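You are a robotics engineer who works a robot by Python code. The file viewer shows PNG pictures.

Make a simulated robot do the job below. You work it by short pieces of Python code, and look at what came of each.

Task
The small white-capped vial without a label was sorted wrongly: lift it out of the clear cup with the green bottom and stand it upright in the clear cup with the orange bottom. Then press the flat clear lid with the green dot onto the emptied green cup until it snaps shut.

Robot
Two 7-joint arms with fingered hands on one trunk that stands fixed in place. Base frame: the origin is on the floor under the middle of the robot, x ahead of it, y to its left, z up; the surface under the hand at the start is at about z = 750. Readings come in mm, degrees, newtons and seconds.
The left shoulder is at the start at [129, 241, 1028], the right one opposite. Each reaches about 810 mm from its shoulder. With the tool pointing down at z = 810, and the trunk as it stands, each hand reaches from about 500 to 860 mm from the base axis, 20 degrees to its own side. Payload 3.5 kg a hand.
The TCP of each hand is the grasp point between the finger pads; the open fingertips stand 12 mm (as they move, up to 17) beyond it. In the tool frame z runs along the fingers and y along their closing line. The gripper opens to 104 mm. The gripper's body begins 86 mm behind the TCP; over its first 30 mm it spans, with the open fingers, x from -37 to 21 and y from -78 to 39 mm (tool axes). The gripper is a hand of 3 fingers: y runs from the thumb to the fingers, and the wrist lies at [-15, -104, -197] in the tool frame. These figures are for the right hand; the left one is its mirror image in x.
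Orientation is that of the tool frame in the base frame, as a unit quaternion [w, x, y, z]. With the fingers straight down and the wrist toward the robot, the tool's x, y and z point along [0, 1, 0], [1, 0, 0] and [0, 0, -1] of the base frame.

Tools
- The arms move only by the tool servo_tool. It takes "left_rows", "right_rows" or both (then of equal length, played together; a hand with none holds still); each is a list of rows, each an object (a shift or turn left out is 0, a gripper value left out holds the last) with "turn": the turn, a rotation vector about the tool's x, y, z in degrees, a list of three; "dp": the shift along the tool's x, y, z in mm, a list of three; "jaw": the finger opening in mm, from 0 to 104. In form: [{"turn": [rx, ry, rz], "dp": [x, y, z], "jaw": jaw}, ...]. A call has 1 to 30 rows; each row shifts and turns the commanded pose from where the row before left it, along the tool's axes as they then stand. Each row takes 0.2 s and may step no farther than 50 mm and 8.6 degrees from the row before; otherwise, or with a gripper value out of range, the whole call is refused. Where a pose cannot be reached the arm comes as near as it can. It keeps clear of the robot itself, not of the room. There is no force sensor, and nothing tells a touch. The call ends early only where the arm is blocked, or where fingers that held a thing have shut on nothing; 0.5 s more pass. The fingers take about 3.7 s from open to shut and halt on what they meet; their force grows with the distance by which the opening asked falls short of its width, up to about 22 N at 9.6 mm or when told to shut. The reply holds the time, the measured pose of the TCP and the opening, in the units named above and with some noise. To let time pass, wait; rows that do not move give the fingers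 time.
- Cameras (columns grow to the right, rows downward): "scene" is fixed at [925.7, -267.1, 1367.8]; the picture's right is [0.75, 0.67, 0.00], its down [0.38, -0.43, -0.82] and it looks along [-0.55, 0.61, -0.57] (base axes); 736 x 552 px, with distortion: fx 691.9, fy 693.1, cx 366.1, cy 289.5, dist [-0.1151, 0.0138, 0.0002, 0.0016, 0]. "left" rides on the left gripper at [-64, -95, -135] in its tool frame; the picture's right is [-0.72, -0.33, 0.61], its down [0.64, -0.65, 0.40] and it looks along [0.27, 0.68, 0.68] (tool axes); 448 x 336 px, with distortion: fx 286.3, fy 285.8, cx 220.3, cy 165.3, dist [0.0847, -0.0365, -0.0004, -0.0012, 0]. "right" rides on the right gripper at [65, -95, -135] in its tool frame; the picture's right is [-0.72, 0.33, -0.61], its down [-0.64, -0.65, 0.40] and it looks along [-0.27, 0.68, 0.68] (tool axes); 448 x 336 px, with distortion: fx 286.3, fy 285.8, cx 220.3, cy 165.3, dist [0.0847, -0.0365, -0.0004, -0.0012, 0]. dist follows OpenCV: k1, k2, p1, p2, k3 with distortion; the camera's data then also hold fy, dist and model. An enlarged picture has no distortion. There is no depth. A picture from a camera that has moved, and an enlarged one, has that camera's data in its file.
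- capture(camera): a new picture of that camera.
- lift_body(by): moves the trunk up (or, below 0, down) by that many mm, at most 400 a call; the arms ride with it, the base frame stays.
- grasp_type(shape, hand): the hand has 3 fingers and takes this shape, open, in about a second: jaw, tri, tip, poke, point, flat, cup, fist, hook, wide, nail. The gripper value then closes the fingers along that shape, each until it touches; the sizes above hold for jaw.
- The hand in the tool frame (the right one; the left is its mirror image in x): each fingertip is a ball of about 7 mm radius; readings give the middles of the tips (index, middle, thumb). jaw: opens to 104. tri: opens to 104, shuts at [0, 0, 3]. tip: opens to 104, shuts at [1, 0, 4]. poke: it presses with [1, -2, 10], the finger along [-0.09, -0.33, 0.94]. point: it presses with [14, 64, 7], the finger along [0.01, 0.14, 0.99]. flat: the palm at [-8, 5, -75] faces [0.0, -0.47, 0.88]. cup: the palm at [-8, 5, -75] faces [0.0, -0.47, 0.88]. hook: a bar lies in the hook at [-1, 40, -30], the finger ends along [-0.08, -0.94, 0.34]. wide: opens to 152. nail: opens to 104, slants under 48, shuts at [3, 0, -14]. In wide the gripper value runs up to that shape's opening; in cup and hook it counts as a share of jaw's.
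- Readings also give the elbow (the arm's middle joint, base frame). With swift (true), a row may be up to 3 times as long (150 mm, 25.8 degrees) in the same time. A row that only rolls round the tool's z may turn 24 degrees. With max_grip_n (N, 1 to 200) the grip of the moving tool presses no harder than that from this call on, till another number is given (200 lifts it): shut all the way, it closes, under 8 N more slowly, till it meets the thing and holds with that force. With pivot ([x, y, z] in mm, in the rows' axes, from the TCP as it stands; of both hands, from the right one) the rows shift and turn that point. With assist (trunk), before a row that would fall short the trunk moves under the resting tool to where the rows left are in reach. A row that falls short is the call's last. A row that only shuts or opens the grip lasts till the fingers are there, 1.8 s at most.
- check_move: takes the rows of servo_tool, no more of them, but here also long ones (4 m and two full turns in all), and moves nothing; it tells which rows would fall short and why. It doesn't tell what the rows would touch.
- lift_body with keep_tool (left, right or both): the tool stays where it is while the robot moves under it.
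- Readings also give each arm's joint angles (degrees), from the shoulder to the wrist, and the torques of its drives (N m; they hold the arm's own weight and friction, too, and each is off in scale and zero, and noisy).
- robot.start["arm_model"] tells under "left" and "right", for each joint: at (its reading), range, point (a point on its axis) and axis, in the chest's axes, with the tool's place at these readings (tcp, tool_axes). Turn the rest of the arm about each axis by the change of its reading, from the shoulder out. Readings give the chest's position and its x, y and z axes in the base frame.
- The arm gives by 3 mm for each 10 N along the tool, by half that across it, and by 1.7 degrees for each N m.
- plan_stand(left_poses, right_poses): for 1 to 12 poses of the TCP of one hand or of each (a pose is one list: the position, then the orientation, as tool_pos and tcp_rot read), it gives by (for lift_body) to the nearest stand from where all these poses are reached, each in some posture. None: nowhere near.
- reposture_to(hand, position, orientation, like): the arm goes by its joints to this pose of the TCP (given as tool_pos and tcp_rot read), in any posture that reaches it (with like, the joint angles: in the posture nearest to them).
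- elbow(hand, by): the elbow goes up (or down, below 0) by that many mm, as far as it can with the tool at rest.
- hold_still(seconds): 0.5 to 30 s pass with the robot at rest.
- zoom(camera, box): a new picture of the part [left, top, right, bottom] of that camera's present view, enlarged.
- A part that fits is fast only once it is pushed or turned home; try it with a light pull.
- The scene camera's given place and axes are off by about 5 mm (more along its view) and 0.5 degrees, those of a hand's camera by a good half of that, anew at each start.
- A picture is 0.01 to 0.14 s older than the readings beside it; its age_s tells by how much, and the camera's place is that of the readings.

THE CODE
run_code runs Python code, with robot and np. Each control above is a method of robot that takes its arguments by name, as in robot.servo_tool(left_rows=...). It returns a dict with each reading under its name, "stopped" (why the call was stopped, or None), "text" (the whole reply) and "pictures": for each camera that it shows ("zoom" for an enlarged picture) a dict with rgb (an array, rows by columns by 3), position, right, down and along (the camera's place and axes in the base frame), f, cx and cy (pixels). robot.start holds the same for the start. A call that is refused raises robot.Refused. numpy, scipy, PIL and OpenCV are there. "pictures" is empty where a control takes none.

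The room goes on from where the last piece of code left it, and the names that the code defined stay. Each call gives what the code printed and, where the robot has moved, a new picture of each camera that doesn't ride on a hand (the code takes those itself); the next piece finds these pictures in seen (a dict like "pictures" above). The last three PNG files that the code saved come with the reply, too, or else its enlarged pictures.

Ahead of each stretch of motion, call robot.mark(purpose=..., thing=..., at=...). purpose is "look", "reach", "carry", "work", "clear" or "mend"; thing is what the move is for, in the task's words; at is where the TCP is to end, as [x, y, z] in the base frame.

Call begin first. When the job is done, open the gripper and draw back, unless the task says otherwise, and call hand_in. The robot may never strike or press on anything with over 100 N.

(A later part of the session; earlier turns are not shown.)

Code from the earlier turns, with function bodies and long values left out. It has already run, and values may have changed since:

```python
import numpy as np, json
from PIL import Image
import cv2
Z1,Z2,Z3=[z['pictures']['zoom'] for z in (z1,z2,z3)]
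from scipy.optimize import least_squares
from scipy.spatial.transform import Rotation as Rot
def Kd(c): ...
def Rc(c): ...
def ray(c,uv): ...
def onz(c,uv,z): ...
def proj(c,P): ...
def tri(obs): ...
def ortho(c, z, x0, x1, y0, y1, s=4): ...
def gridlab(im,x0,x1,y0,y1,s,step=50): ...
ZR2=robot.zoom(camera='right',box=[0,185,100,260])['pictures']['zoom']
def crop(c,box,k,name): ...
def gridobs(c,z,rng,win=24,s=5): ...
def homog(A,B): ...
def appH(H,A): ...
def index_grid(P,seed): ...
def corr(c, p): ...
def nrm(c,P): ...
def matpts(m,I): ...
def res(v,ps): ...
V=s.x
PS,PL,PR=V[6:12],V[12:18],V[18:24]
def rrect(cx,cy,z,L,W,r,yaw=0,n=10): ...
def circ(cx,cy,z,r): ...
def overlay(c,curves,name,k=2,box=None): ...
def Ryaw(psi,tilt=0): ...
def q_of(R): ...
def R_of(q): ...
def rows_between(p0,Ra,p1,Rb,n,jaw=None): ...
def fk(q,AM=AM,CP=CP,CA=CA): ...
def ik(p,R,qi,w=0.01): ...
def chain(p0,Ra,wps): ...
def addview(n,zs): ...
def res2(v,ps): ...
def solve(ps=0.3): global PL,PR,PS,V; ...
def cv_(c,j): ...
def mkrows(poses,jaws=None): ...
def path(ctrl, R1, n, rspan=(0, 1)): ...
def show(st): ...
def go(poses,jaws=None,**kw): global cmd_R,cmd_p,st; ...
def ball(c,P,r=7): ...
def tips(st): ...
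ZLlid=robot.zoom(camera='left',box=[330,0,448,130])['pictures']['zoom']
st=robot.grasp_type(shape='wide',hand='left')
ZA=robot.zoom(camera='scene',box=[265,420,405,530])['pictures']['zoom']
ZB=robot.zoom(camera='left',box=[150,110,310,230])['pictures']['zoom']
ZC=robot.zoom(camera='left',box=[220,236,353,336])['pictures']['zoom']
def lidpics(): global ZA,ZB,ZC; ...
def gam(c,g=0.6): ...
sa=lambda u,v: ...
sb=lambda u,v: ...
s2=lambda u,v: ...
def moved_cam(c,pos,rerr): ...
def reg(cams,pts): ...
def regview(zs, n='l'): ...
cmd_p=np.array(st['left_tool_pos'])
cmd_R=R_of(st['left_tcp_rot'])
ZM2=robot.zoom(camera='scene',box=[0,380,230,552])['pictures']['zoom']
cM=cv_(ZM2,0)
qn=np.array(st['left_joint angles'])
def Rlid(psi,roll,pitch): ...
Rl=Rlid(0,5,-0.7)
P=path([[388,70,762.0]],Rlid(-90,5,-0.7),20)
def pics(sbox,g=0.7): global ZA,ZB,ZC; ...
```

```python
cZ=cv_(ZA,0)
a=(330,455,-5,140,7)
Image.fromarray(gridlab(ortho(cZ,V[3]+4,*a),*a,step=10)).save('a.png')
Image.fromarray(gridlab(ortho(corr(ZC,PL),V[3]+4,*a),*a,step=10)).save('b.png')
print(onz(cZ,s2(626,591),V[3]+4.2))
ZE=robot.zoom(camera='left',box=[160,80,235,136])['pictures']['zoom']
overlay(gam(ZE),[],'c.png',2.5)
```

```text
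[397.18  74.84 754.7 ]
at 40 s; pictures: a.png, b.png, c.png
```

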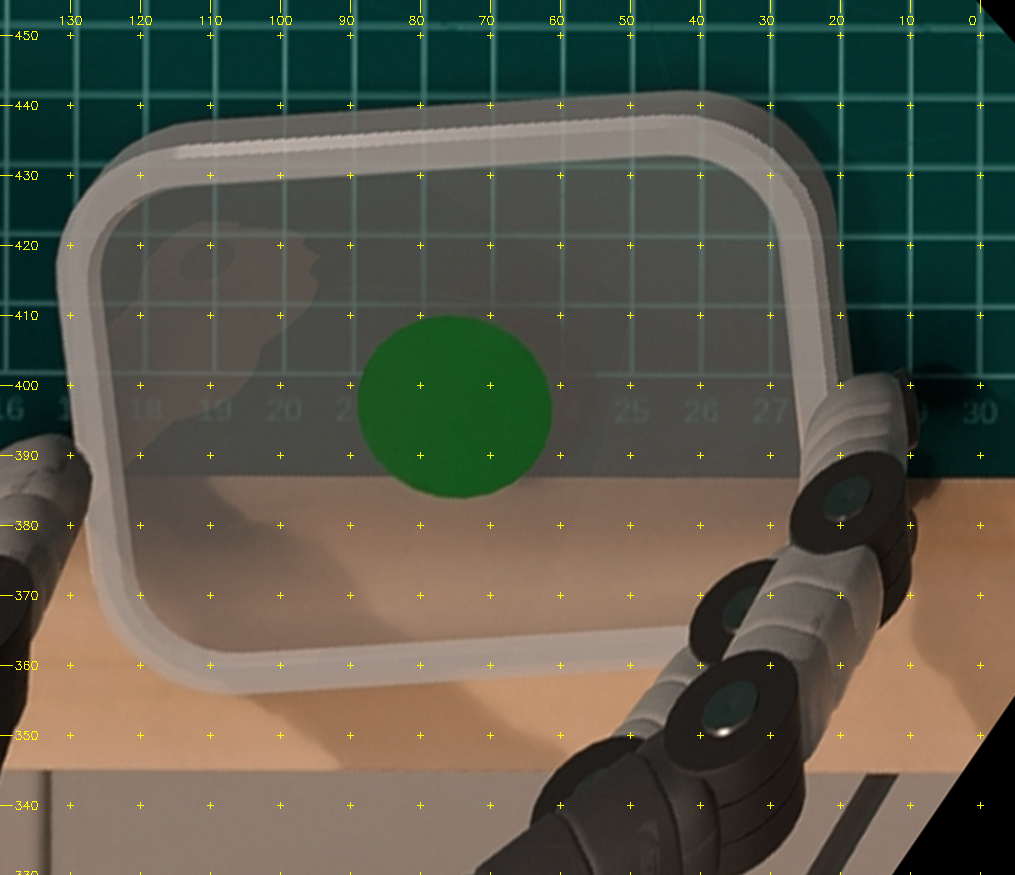

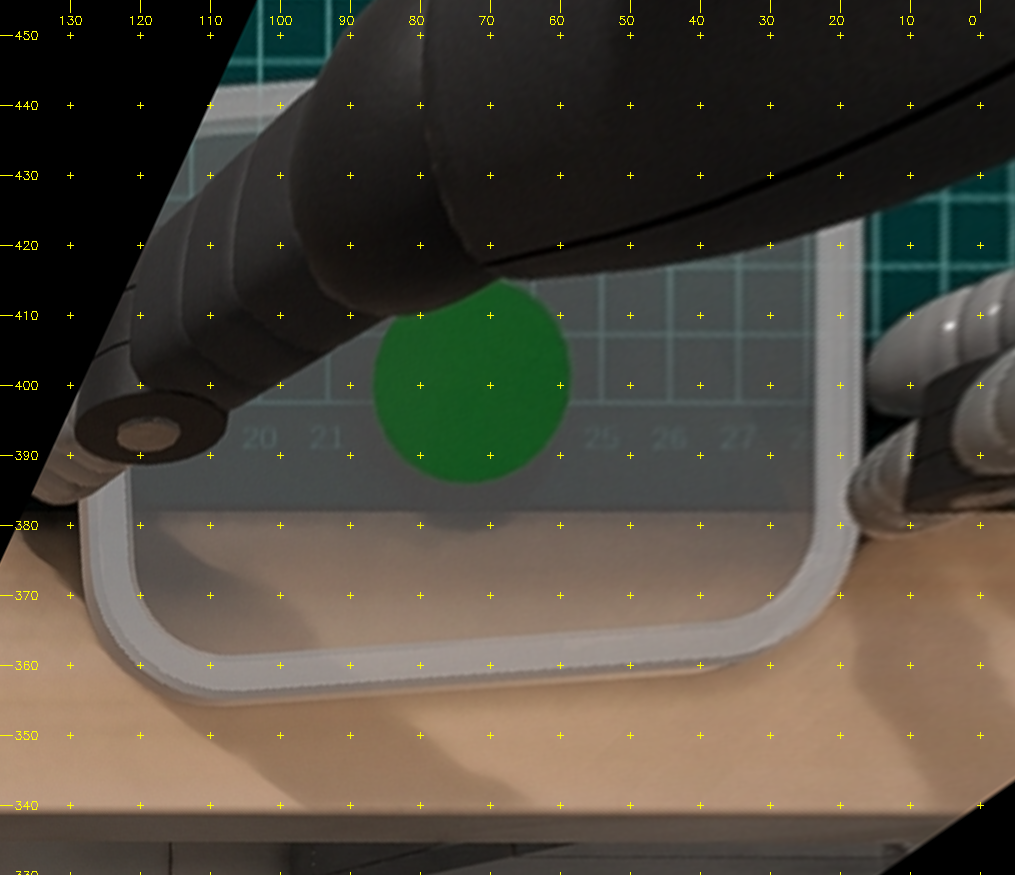

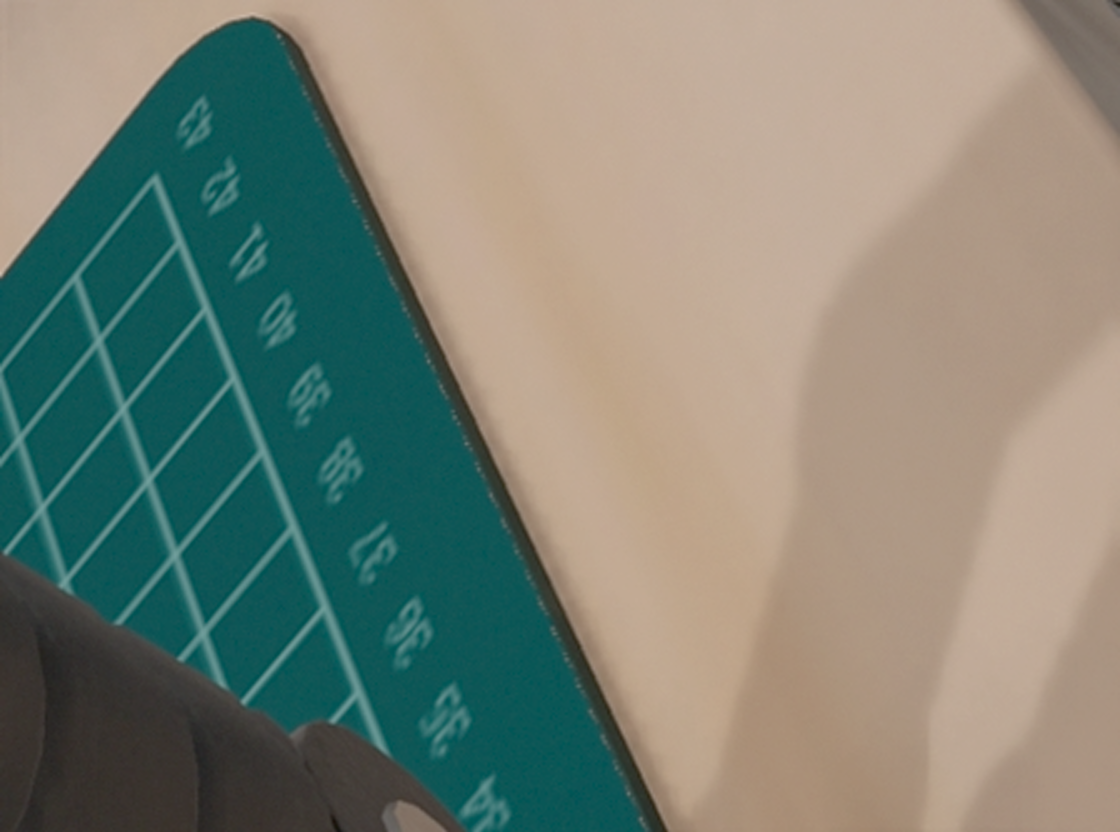

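```python
from scipy.ndimage import map_coordinates
def rr_samples(L,W,r,step=3):
    P=rrect(0,0,0,L,W,r,0,30)[:,:2];P=np.vstack([P,P[:1]]);s=np.r_[0,np.cumsum(np.linalg.norm(np.diff(P,axis=0),axis=1))]
    t=np.arange(0,s[-1],step);f=lambda t:np.c_[np.interp(t%s[-1],s,P[:,0]),np.interp(t%s[-1],s,P[:,1])]
    Q=f(t);d=f(t+.5)-f(t-.5);d/=np.linalg.norm(d,axis=1)[:,None];return Q,np.c_[d[:,1],-d[:,0]]
def lidT(x,P): return Rot.from_euler('zyx',x[3:],degrees=True).apply(P)+x[:3]
def lidcurves(x): return [lidT(x,rrect(0,0,4,109.3,83.5,20.5)),lidT(x,rrect(0,0,4,96.9,71.1,14.3)),lidT(x,circ(0,0,4.2,13.95)),lidT(x,rrect(0,0,0,109.3,83.5,20.5))]
def fitlid(cams,x,rng=(2.5,1.2,0.7),flat=False):
    x=np.array(x,float);Q,N=rr_samples(96.9,71.1,14.3);Qd,Nd=rr_samples(27.9,27.9,13.949,2)
    for rg in rng:
        obs=[]
        for c in cams:
            im=cv2.GaussianBlur(c['rgb'].astype(np.float32),(0,0),1.0);Rm=Rot.from_euler('zyx',x[3:],degrees=True)
            cl=Rm.inv().apply(c['position']-x[:3])
            for Q_,N_,z,ch,thr in ((Q,N,4,im[...,0],10),(Qd,Nd,4.2,im[...,0]+im[...,2]-2*im[...,1],40)):
                for q,n in zip(Q_,N_):
                    p=np.r_[q,z];n3=np.r_[n,0];v=cl-p
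                    if z==4 and v@n3>0.9*v[2]: continue
                    ts=np.arange(-rg-.3,rg+.31,0.05);uv=proj(c,lidT(x,p+np.outer(ts,n3)))
                    if uv.min()<2 or uv[:,0].max()>im.shape[1]-3 or uv[:,1].max()>im.shape[0]-3: continue
                    pr=map_coordinates(ch,[uv[:,1],uv[:,0]],order=1);g=pr[12:]-pr[:-12];k=g.argmax()
                    if g[k]<thr or k in (0,len(g)-1): continue
                    tg=proj(c,lidT(x,np.array([p,p+[-n[1],n[0],0]])));tg=tg[1]-tg[0];tg/=np.linalg.norm(tg)
                    obs.append((c,p,uv[k+6],np.array([tg[1],-tg[0]])))
        gs=[(c,)+tuple(np.array([o[i] for o in obs if o[0] is c]) for i in (1,2,3)) for c in cams]
        def f(x): return np.concatenate([((proj(c,lidT(x,P))-U)*Nn).sum(1) for c,P,U,Nn in gs if len(P)]+([x[4:]*1000] if flat else []))
        s=least_squares(f,x,loss='cauchy',f_scale=0.7 if rg<2 else 2);x=s.x
    print('lid',x,'n',[len(g[1]) for g in gs],'inl',(np.abs(s.fun)<1).sum(),'med',np.median(np.abs(s.fun)).round(2));return x
x0=fitlid([cv_(Z3,0),cv_(ZR2,2),cv_(ZLlid,5)],[558.7,81,V[3],0,0,0])
E=regview([robot.zoom(camera='left',box=b)['pictures']['zoom'] for b in ([60,250,175,336],[130,85,210,145],[140,150,220,210])])
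cB,cC=corr(ZB,E),corr(ZC,E)
x1=fitlid([cZ,cB,cC],[399,73.7,V[3]+2.2,-86.6,-4,0]);print(V[3])
overlay(gam(cZ),lidcurves(x1),'a.png',2);overlay(gam(cC),lidcurves(x1),'b.png',2.5)
cE=corr(ZE,E)
top=onz(cE,sb(529,560),V[3]);print('mat top edge',top,[(t,onz(cE,sb(546,560),V[3]-t)[0].round(2)) for t in (1,2,2.5,3,4)])
print('table edge',[(t,onz(cC,sb(800,362),V[3]-t)[:2],onz(cZ,s2(900,103),V[3]-t)[:2]) for t in (0,2,3,4)])
```

```text
lid [558.43  81.26 750.53  -0.12   0.1   -0.19] n [148, 73, 40] inl 259 med 0.2
reg 44 44 [ 1.33 -0.81 -0.76  0.09 -0.07 -0.08] 6.0
lid [398.27  74.45 751.49 -86.18  -3.82  -0.09] n [114, 34, 38] inl 184 med 0.16
750.5028338773972
mat top edge [382.6  -53.02 750.5 ] [(1, np.float64(382.04)), (2, np.float64(382.56)), (2.5, np.float64(382.82)), (3, np.float64(383.08)), (4, np.float64(383.6))]
table edge [(0, array([337.9 ,  95.41]), array([340.35, 177.73])), (2, array([338.31,  94.36]), array([338.48, 179.18])), (3, array([338.51,  93.83]), array([337.54, 179.91])), (4, array([338.72,  93.3 ]), array([336.6 , 180.63]))]
at 40 s; pictures: a.png, b.png
```

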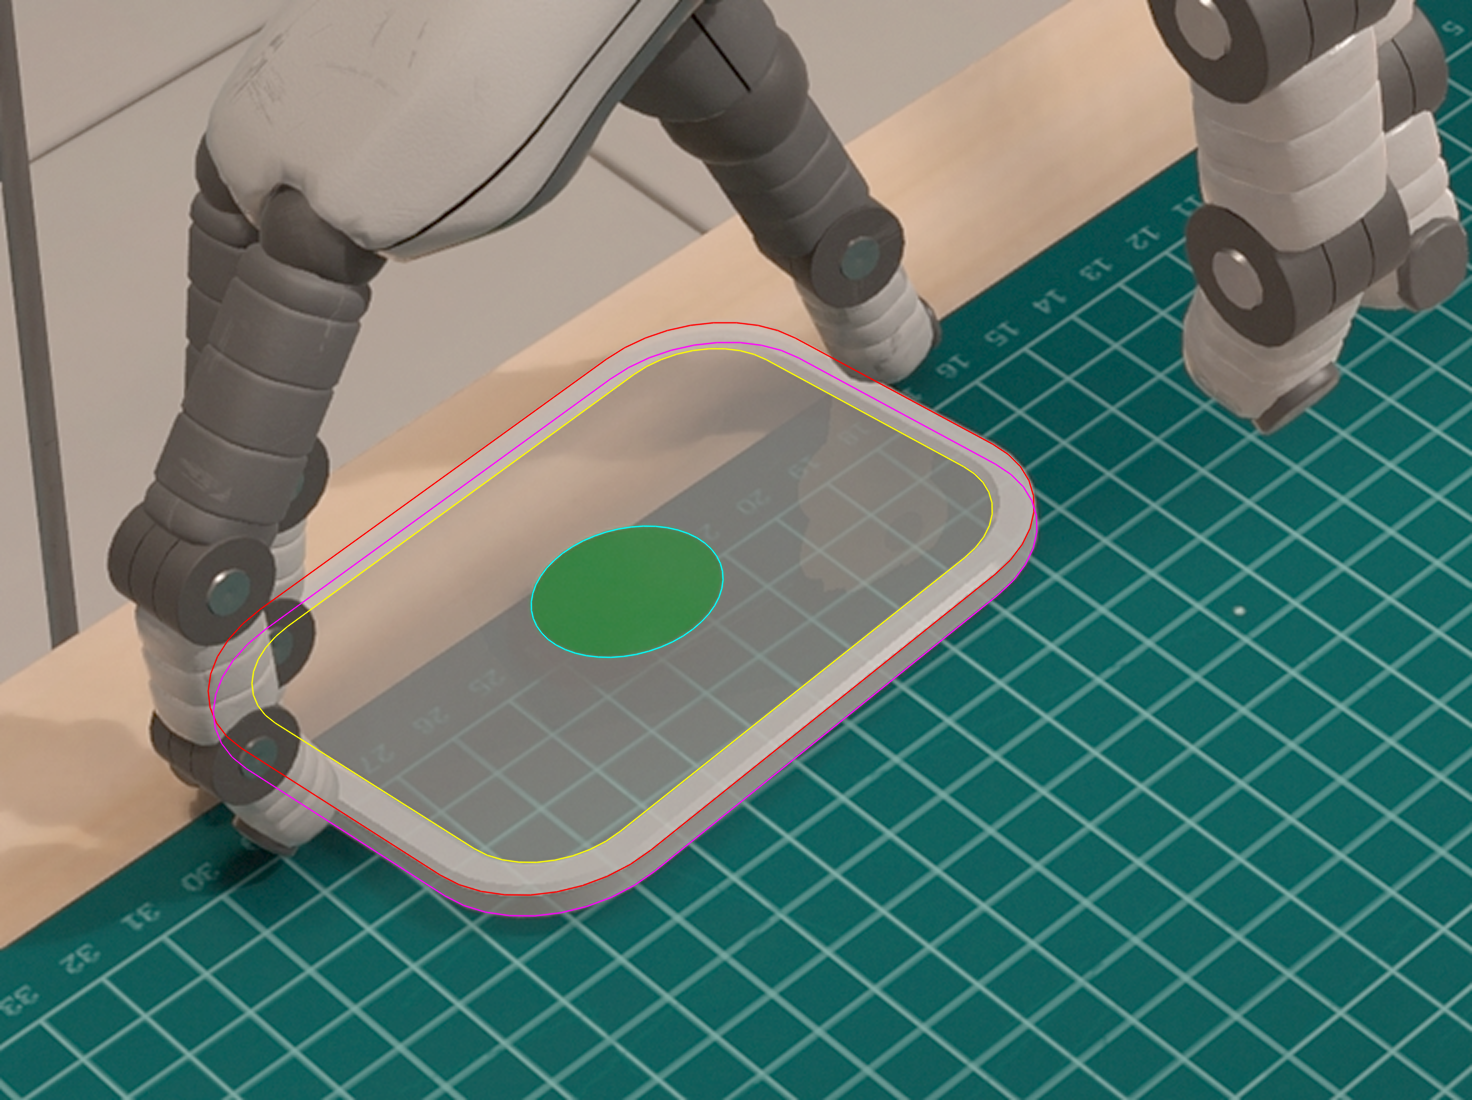

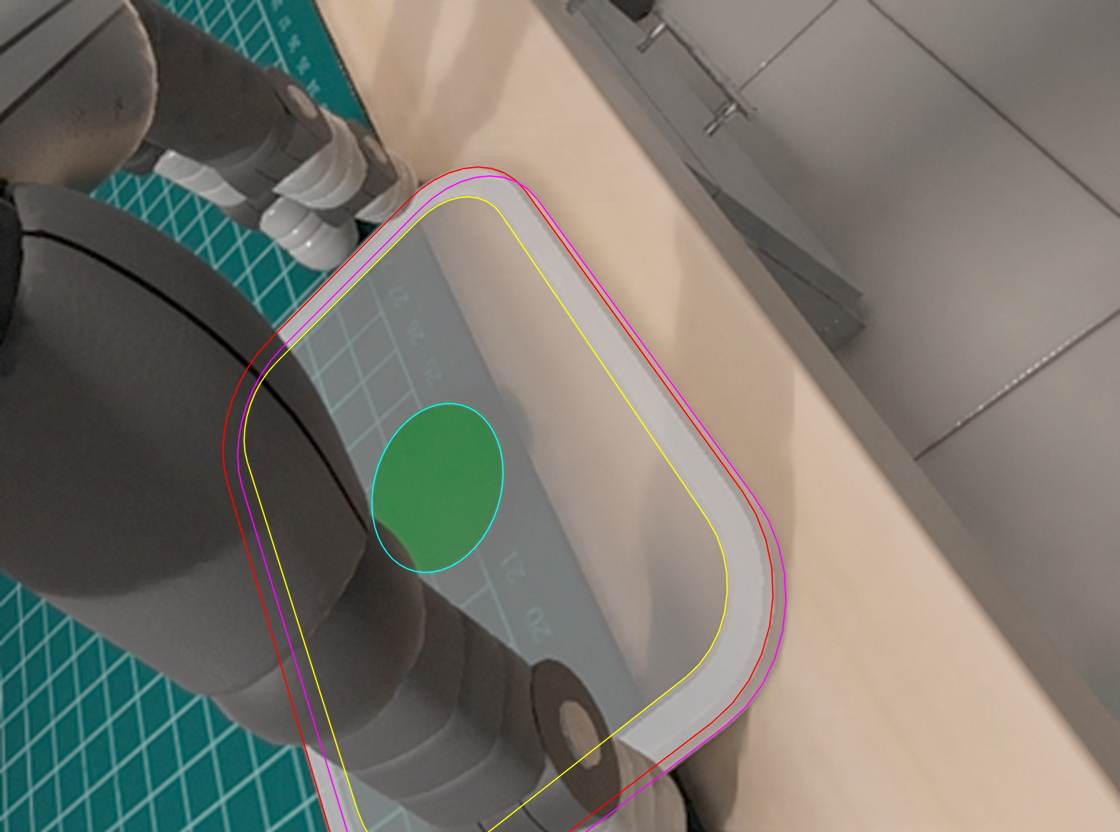

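```python
c0=np.array([398.3,74.4]);c1=np.array([386.3,74.4]);dpsi=-7.3
off=Rot.from_euler('z',dpsi,degrees=True).apply(np.r_[cmd_p[:2]-c0,0])[:2]
tg=np.r_[c1+off,762.7];print(tg)
go(path([tg],Rlid(-90+dpsi,5,-0.7),5))
def edgemeasure(x):
    global E,cZ,cB,cC
    E=regview([robot.zoom(camera='left',box=b)['pictures']['zoom'] for b in ([60,250,175,336],[110,85,200,152],[130,150,210,210])])
    pics([155,340,325,467]);cZ,cB,cC=cv_(ZA,0),corr(ZB,E),corr(ZC,E)
    x=fitlid([cZ,cB,cC],x,rng=(4,2.5,1.2,0.7))
    overlay(gam(cZ),lidcurves(x)[1:3],'a.png',2);overlay(gam(cB),[],'b.png',2.5);overlay(gam(cC),lidcurves(x)[1:3],'c.png',2.5)
    return x
x1=edgemeasure([386.8,74.4,V[3]+0.2,-93.5,-2.9,0])
```

```text
[375.52  71.34 762.7 ]
t 41.3 stopped None pos [376.0, 70.6, 764.2] cmd [375.52  71.34 762.7 ] rot err [-0.21  0.46 -0.22]
 w 101.6 [[-5.6, 54.6, 4.0], [11.3, 55.9, 4.2], [1.2, -60.4, 1.0]] 
 q [85.4, 49.8, -81.6, 135.6, 78.2, -55.9, -16.0] tau [7.17, 1.23, 2.36, 2.45, 0.72, -0.11, 0.08] chest [110.3, -0.9, 1035.0]
reg 43 43 [ 2.35 -1.44 -0.34 -0.02 -0.02  0.01] 10.2
[[364.03  17.01 760.57]
 [380.58  13.64 761.99]
 [384.81 130.35 762.35]]
lid [390.45  73.74 751.01 -92.58  -3.01   0.03] n [106, 31, 45] inl 177 med 0.24
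at 41 s; pictures: scene, a.png, b.png, c.png
```

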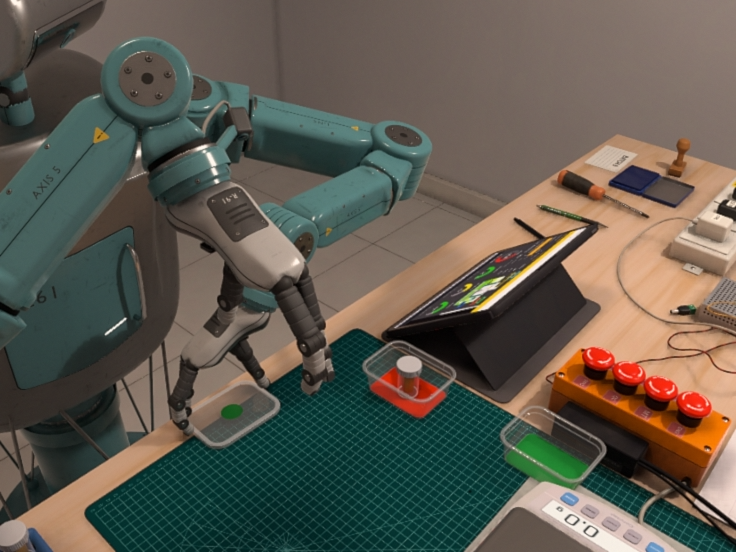

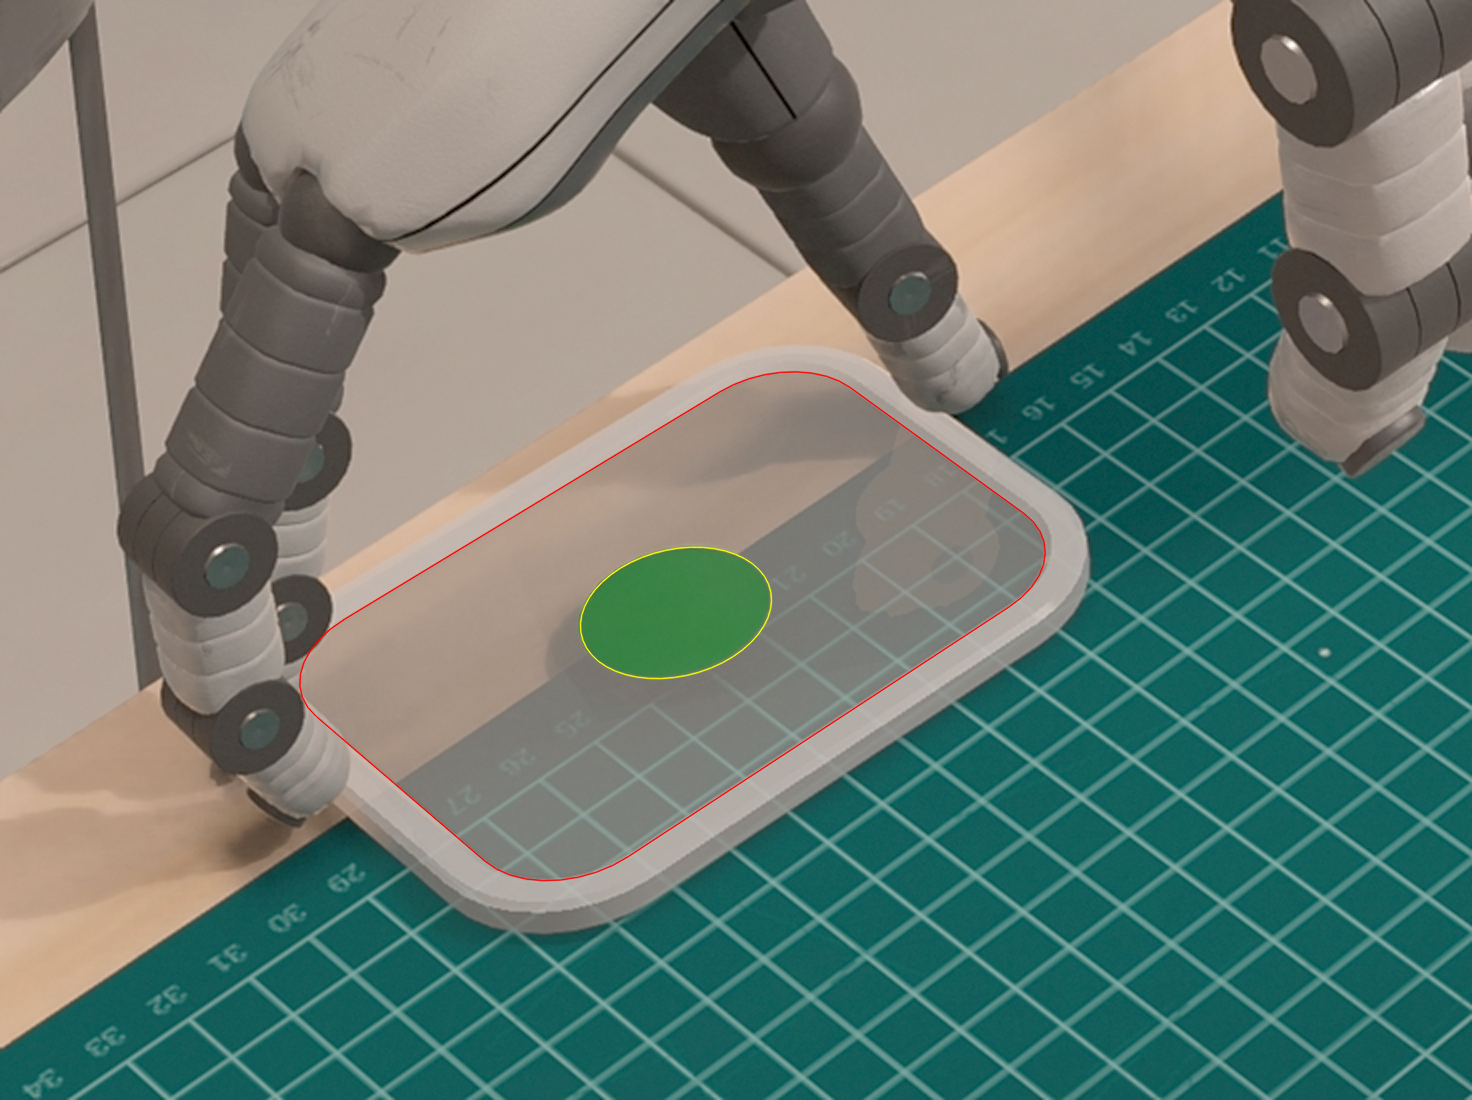

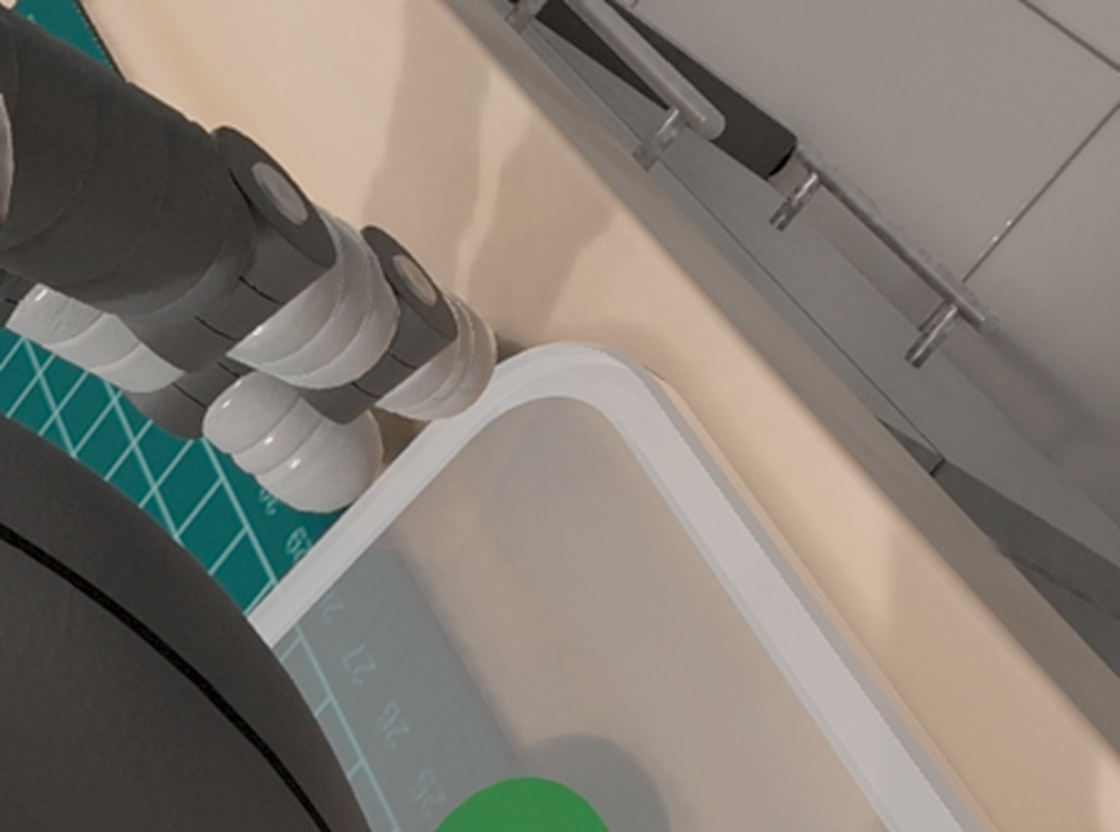

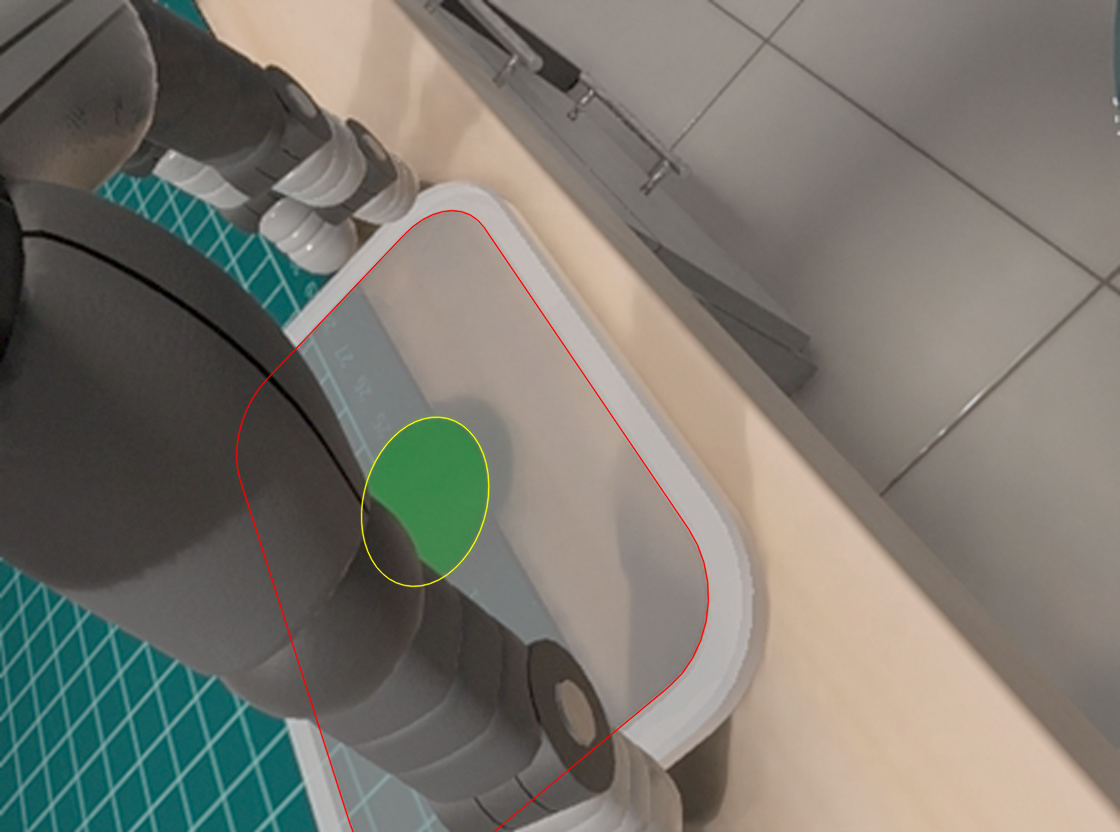

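```python
def tcp_cam(E,c):
    # tool position as implied by the registered hand camera
    p=np.array(st['left_tool_pos']);c0=corr(c,PL);c1=corr(c,E)
    return c1['position']+Rc(c1).T@Rc(c0)@(p-c0['position'])
print(tcp_cam(E,ZB),st['left_tool_pos'])
print('middle',tri([(cZ,s2(297,768)),(cB,sb(319,449))]))
Rl=Rlid(-93.5,6.5,-0.7)
P=path([[373,73,764],[371.8,73,759]],Rl,5,rspan=(0,0.7))
go([(cmd_p+[0,0.5,1],cmd_R)]+P,jaws=[115]*6)
x1=edgemeasure([390.5,73.7,V[3],-92.6,0,0])
print(tcp_cam(E,ZB))
```

```text
[373.32  70.95 763.29] [376.0, 70.6, 764.2]
middle (array([379.35,  15.4 , 760.24]), [0.251042357385063, 0.25104235738500674])
t 43.0 stopped None pos [371.3, 73.9, 757.5] cmd [371.8  73.  759. ] rot err [-0.36 -0.04 -0.12]
 w 111.9 [[-5.4, 61.1, 1.8], [10.8, 63.6, 0.6], [-0.8, -65.7, -1.0]] 
 q [83.5, 51.0, -82.0, 138.7, 71.1, -55.5, -9.6] tau [8.81, 0.47, 4.08, 1.82, 0.18, 0.5, 0.02] chest [110.3, -0.8, 1035.0]
reg 38 38 [ 1.86 -0.48 -0.98 -0.02 -0.01 -0.07] 7.9
[[362.41  13.2  756.24]
 [378.19   9.78 759.3 ]
 [374.41 139.54 757.18]]
lid [390.08  74.39 750.92 -92.46  -0.79   0.07] n [139, 46, 56] inl 235 med 0.28
[369.48  74.93 757.  ]
at 43 s; pictures: scene, a.png, b.png, c.png
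```

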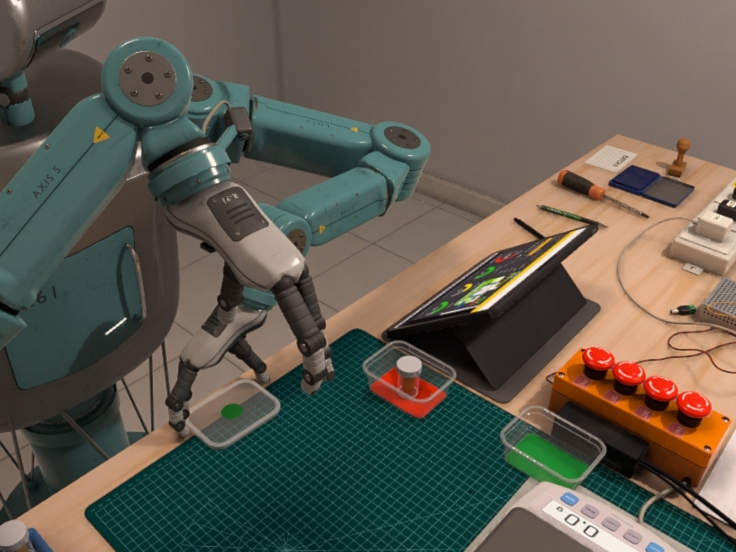

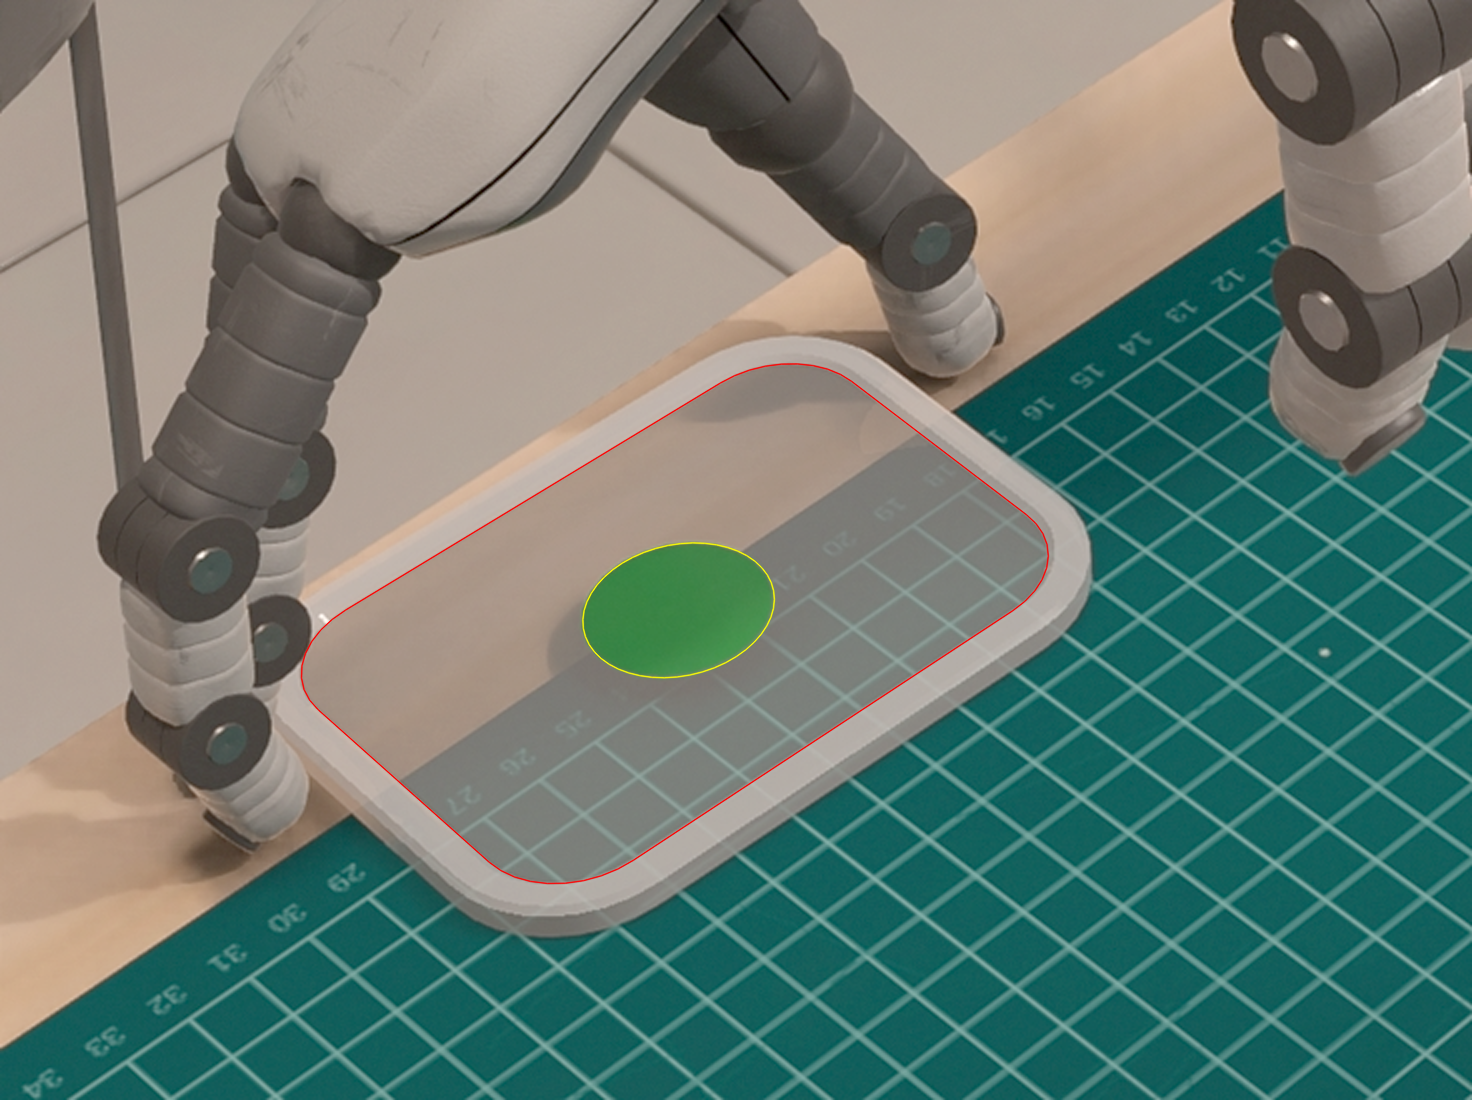

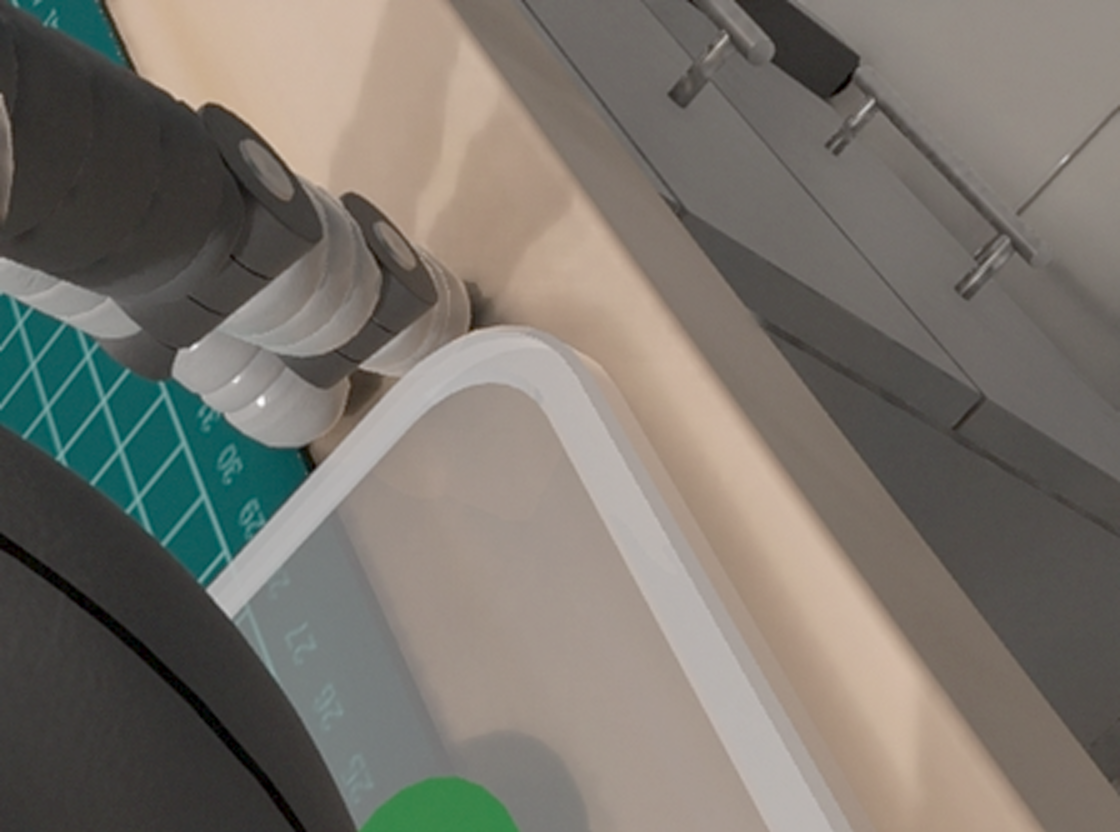

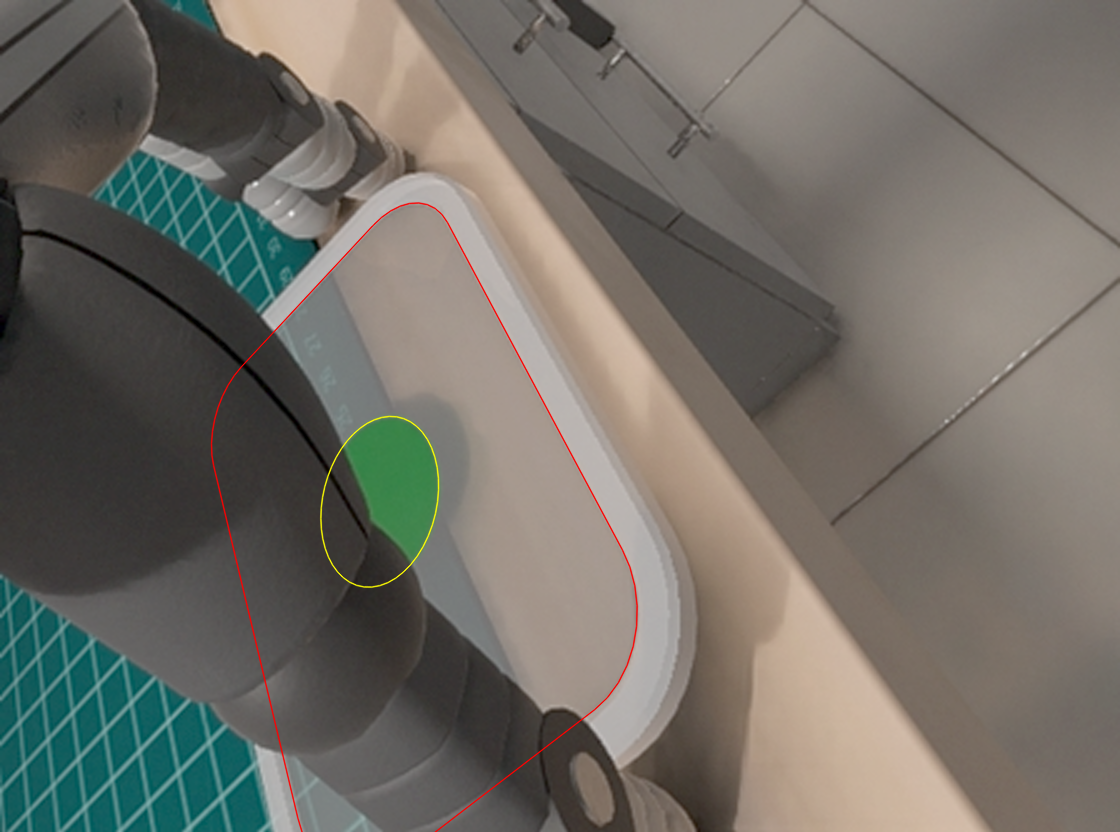

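```python
print('middle',tri([(cZ,s2(255,788)),(cB,sb(287,383))]))
print('index on x',[ (z,onz(cB,sb(406,312),z)) for z in (755,756,757)])
print('thumb',[ (z,onz(cZ,s2(945,325),z)) for z in (756,757,758,759)])
Za=robot.zoom(camera='scene',box=[130,380,250,470])['pictures']['zoom']
Zb=robot.zoom(camera='scene',box=[205,325,325,415])['pictures']['zoom']
Zc=robot.zoom(camera='left',box=[160,125,240,185])['pictures']['zoom']
crop(gam(Za,.8),(190,150,430,390),4.5,'a.png');crop(gam(Zb,.8),(230,170,470,410),4.5,'b.png');overlay(gam(Zc,.9),[],'c.png',2.5)
```

```text
middle (array([376.17,  10.22, 757.99]), [0.3259310523131982, 0.32593105231313674])
index on x [(755, array([360.67,  14.93, 755.  ])), (756, array([360.16,  16.21, 756.  ])), (757, array([359.65,  17.48, 757.  ]))]
thumb [(756, array([373.14, 140.97, 756.  ])), (757, array([374.04, 140.3 , 757.  ])), (758, array([374.93, 139.63, 758.  ])), (759, array([375.83, 138.95, 759.  ]))]
at 43 s; pictures: a.png, b.png, c.png
```

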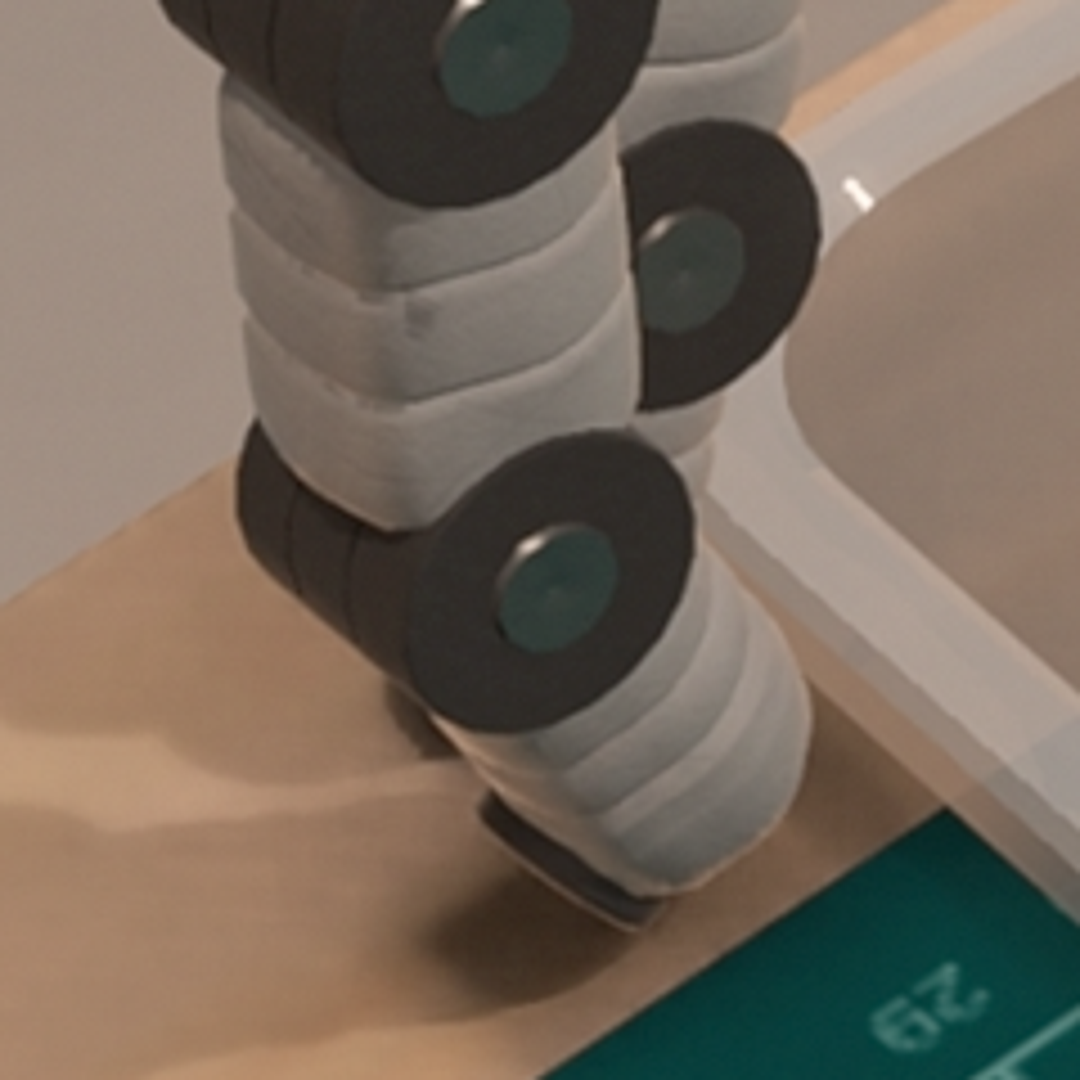

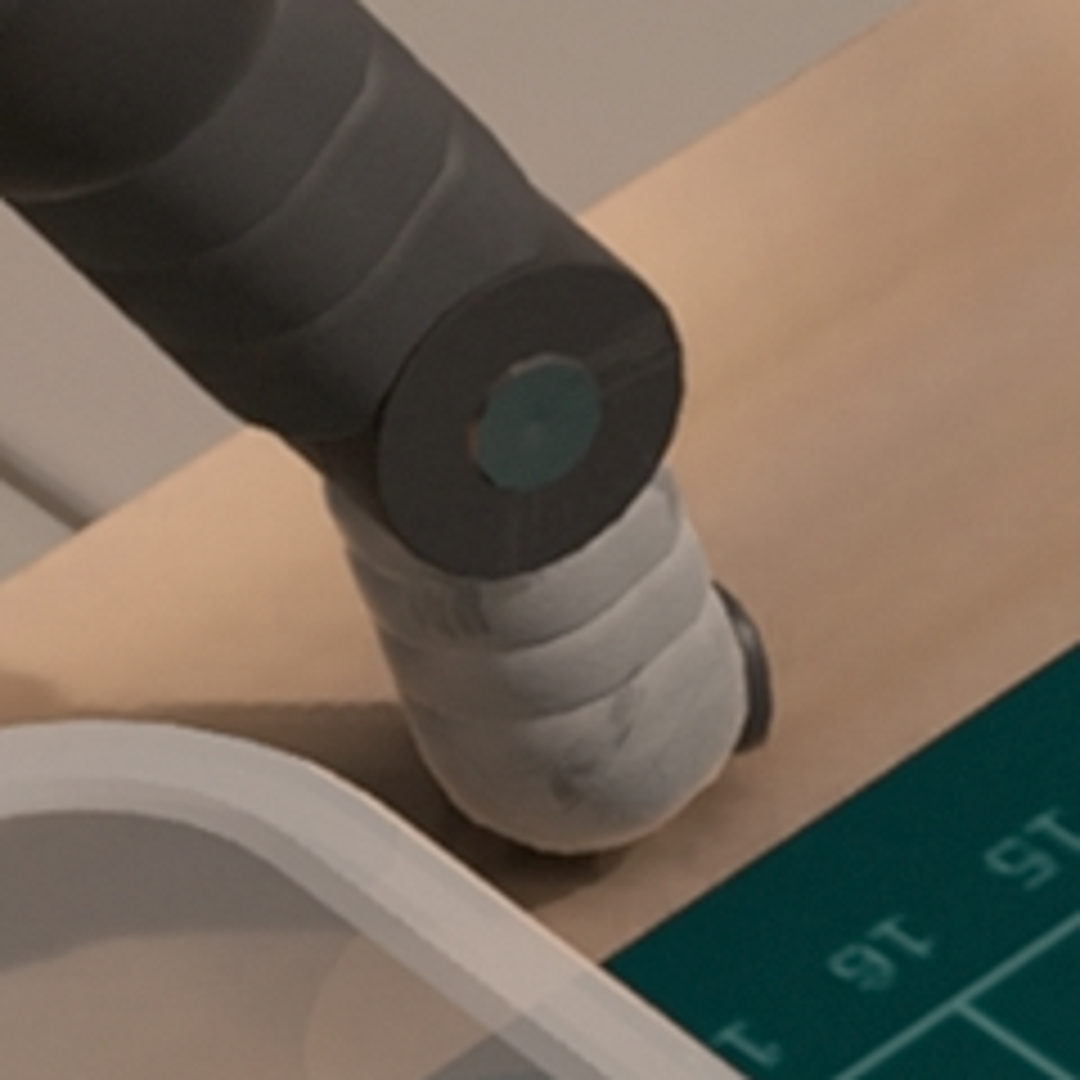

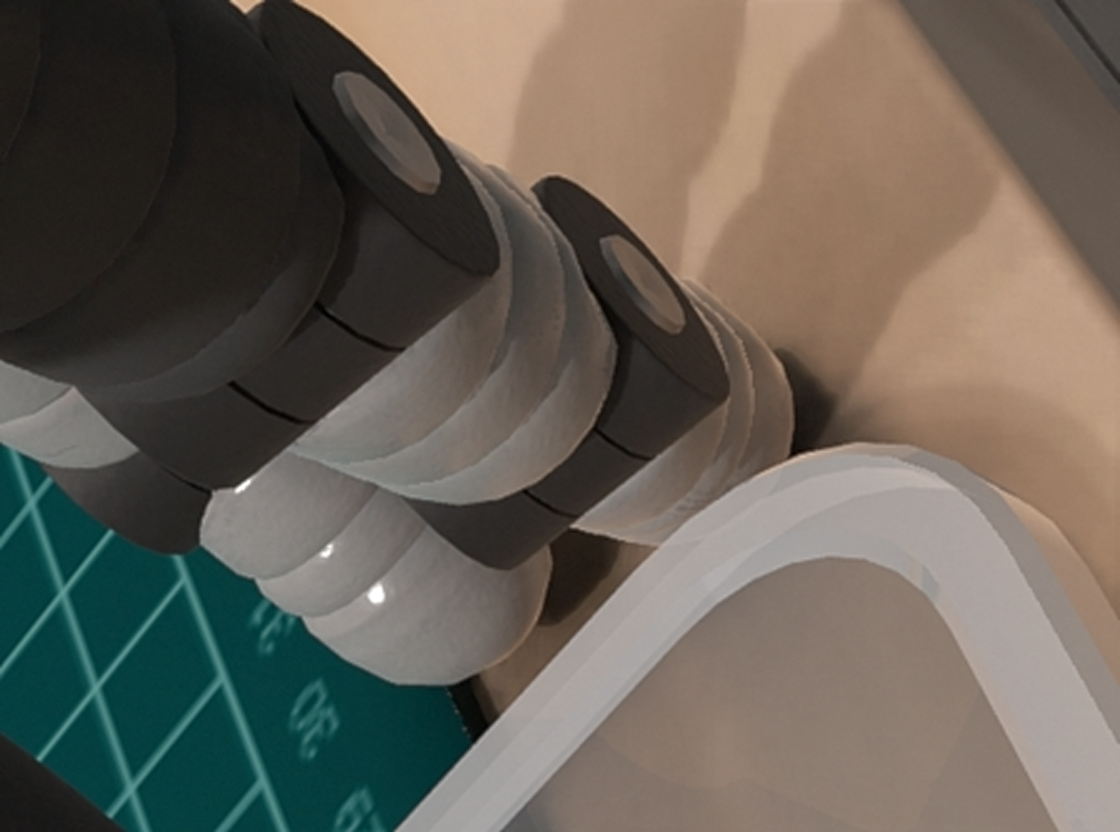

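```python
Rl=Rlid(-93.2,6.5,-0.15)
P=path([[374.8,72.3,759.8]],Rl,2)
go(P+[P[-1]]*2,jaws=[115,115,96,96],max_grip_n=2)
x1=edgemeasure(x1)
print(tcp_cam(E,ZB))
Za=robot.zoom(camera='scene',box=[130,380,250,470])['pictures']['zoom']
Zb=robot.zoom(camera='scene',box=[205,325,325,415])['pictures']['zoom']
Zc=robot.zoom(camera='left',box=[160,125,240,185])['pictures']['zoom']
crop(gam(Za,.8),(190,150,430,390),4.5,'a.png');crop(gam(Zb,.8),(230,170,470,410),4.5,'b.png');overlay(gam(Zc,.9),[],'c.png',2.5)
```

```text
t 44.8 stopped None pos [373.6, 72.9, 761.4] cmd [374.8  72.3 759.8] rot err [-0.46  0.06 -0.25]
 w 104.0 [[-5.2, 58.2, 3.6], [11.4, 60.1, 3.1], [-0.5, -61.6, 1.3]] 
 q [84.0, 50.4, -81.7, 138.3, 71.2, -56.3, -8.8] tau [8.9, 1.35, 3.5, 1.42, -0.13, -0.07, 0.04] chest [110.1, -0.9, 1035.1]
reg 48 48 [ 0.7  -0.87  0.03 -0.06 -0.02 -0.08] 3.9
[[365.78  14.99 757.87]
 [382.1   12.25 760.28]
 [376.5  134.41 759.37]]
lid [390.54  73.68 750.99 -91.89  -3.13  -0.04] n [111, 47, 59] inl 216 med 0.16
[372.41  72.46 761.21]
at 45 s; pictures: scene, a.png, b.png, c.png
```

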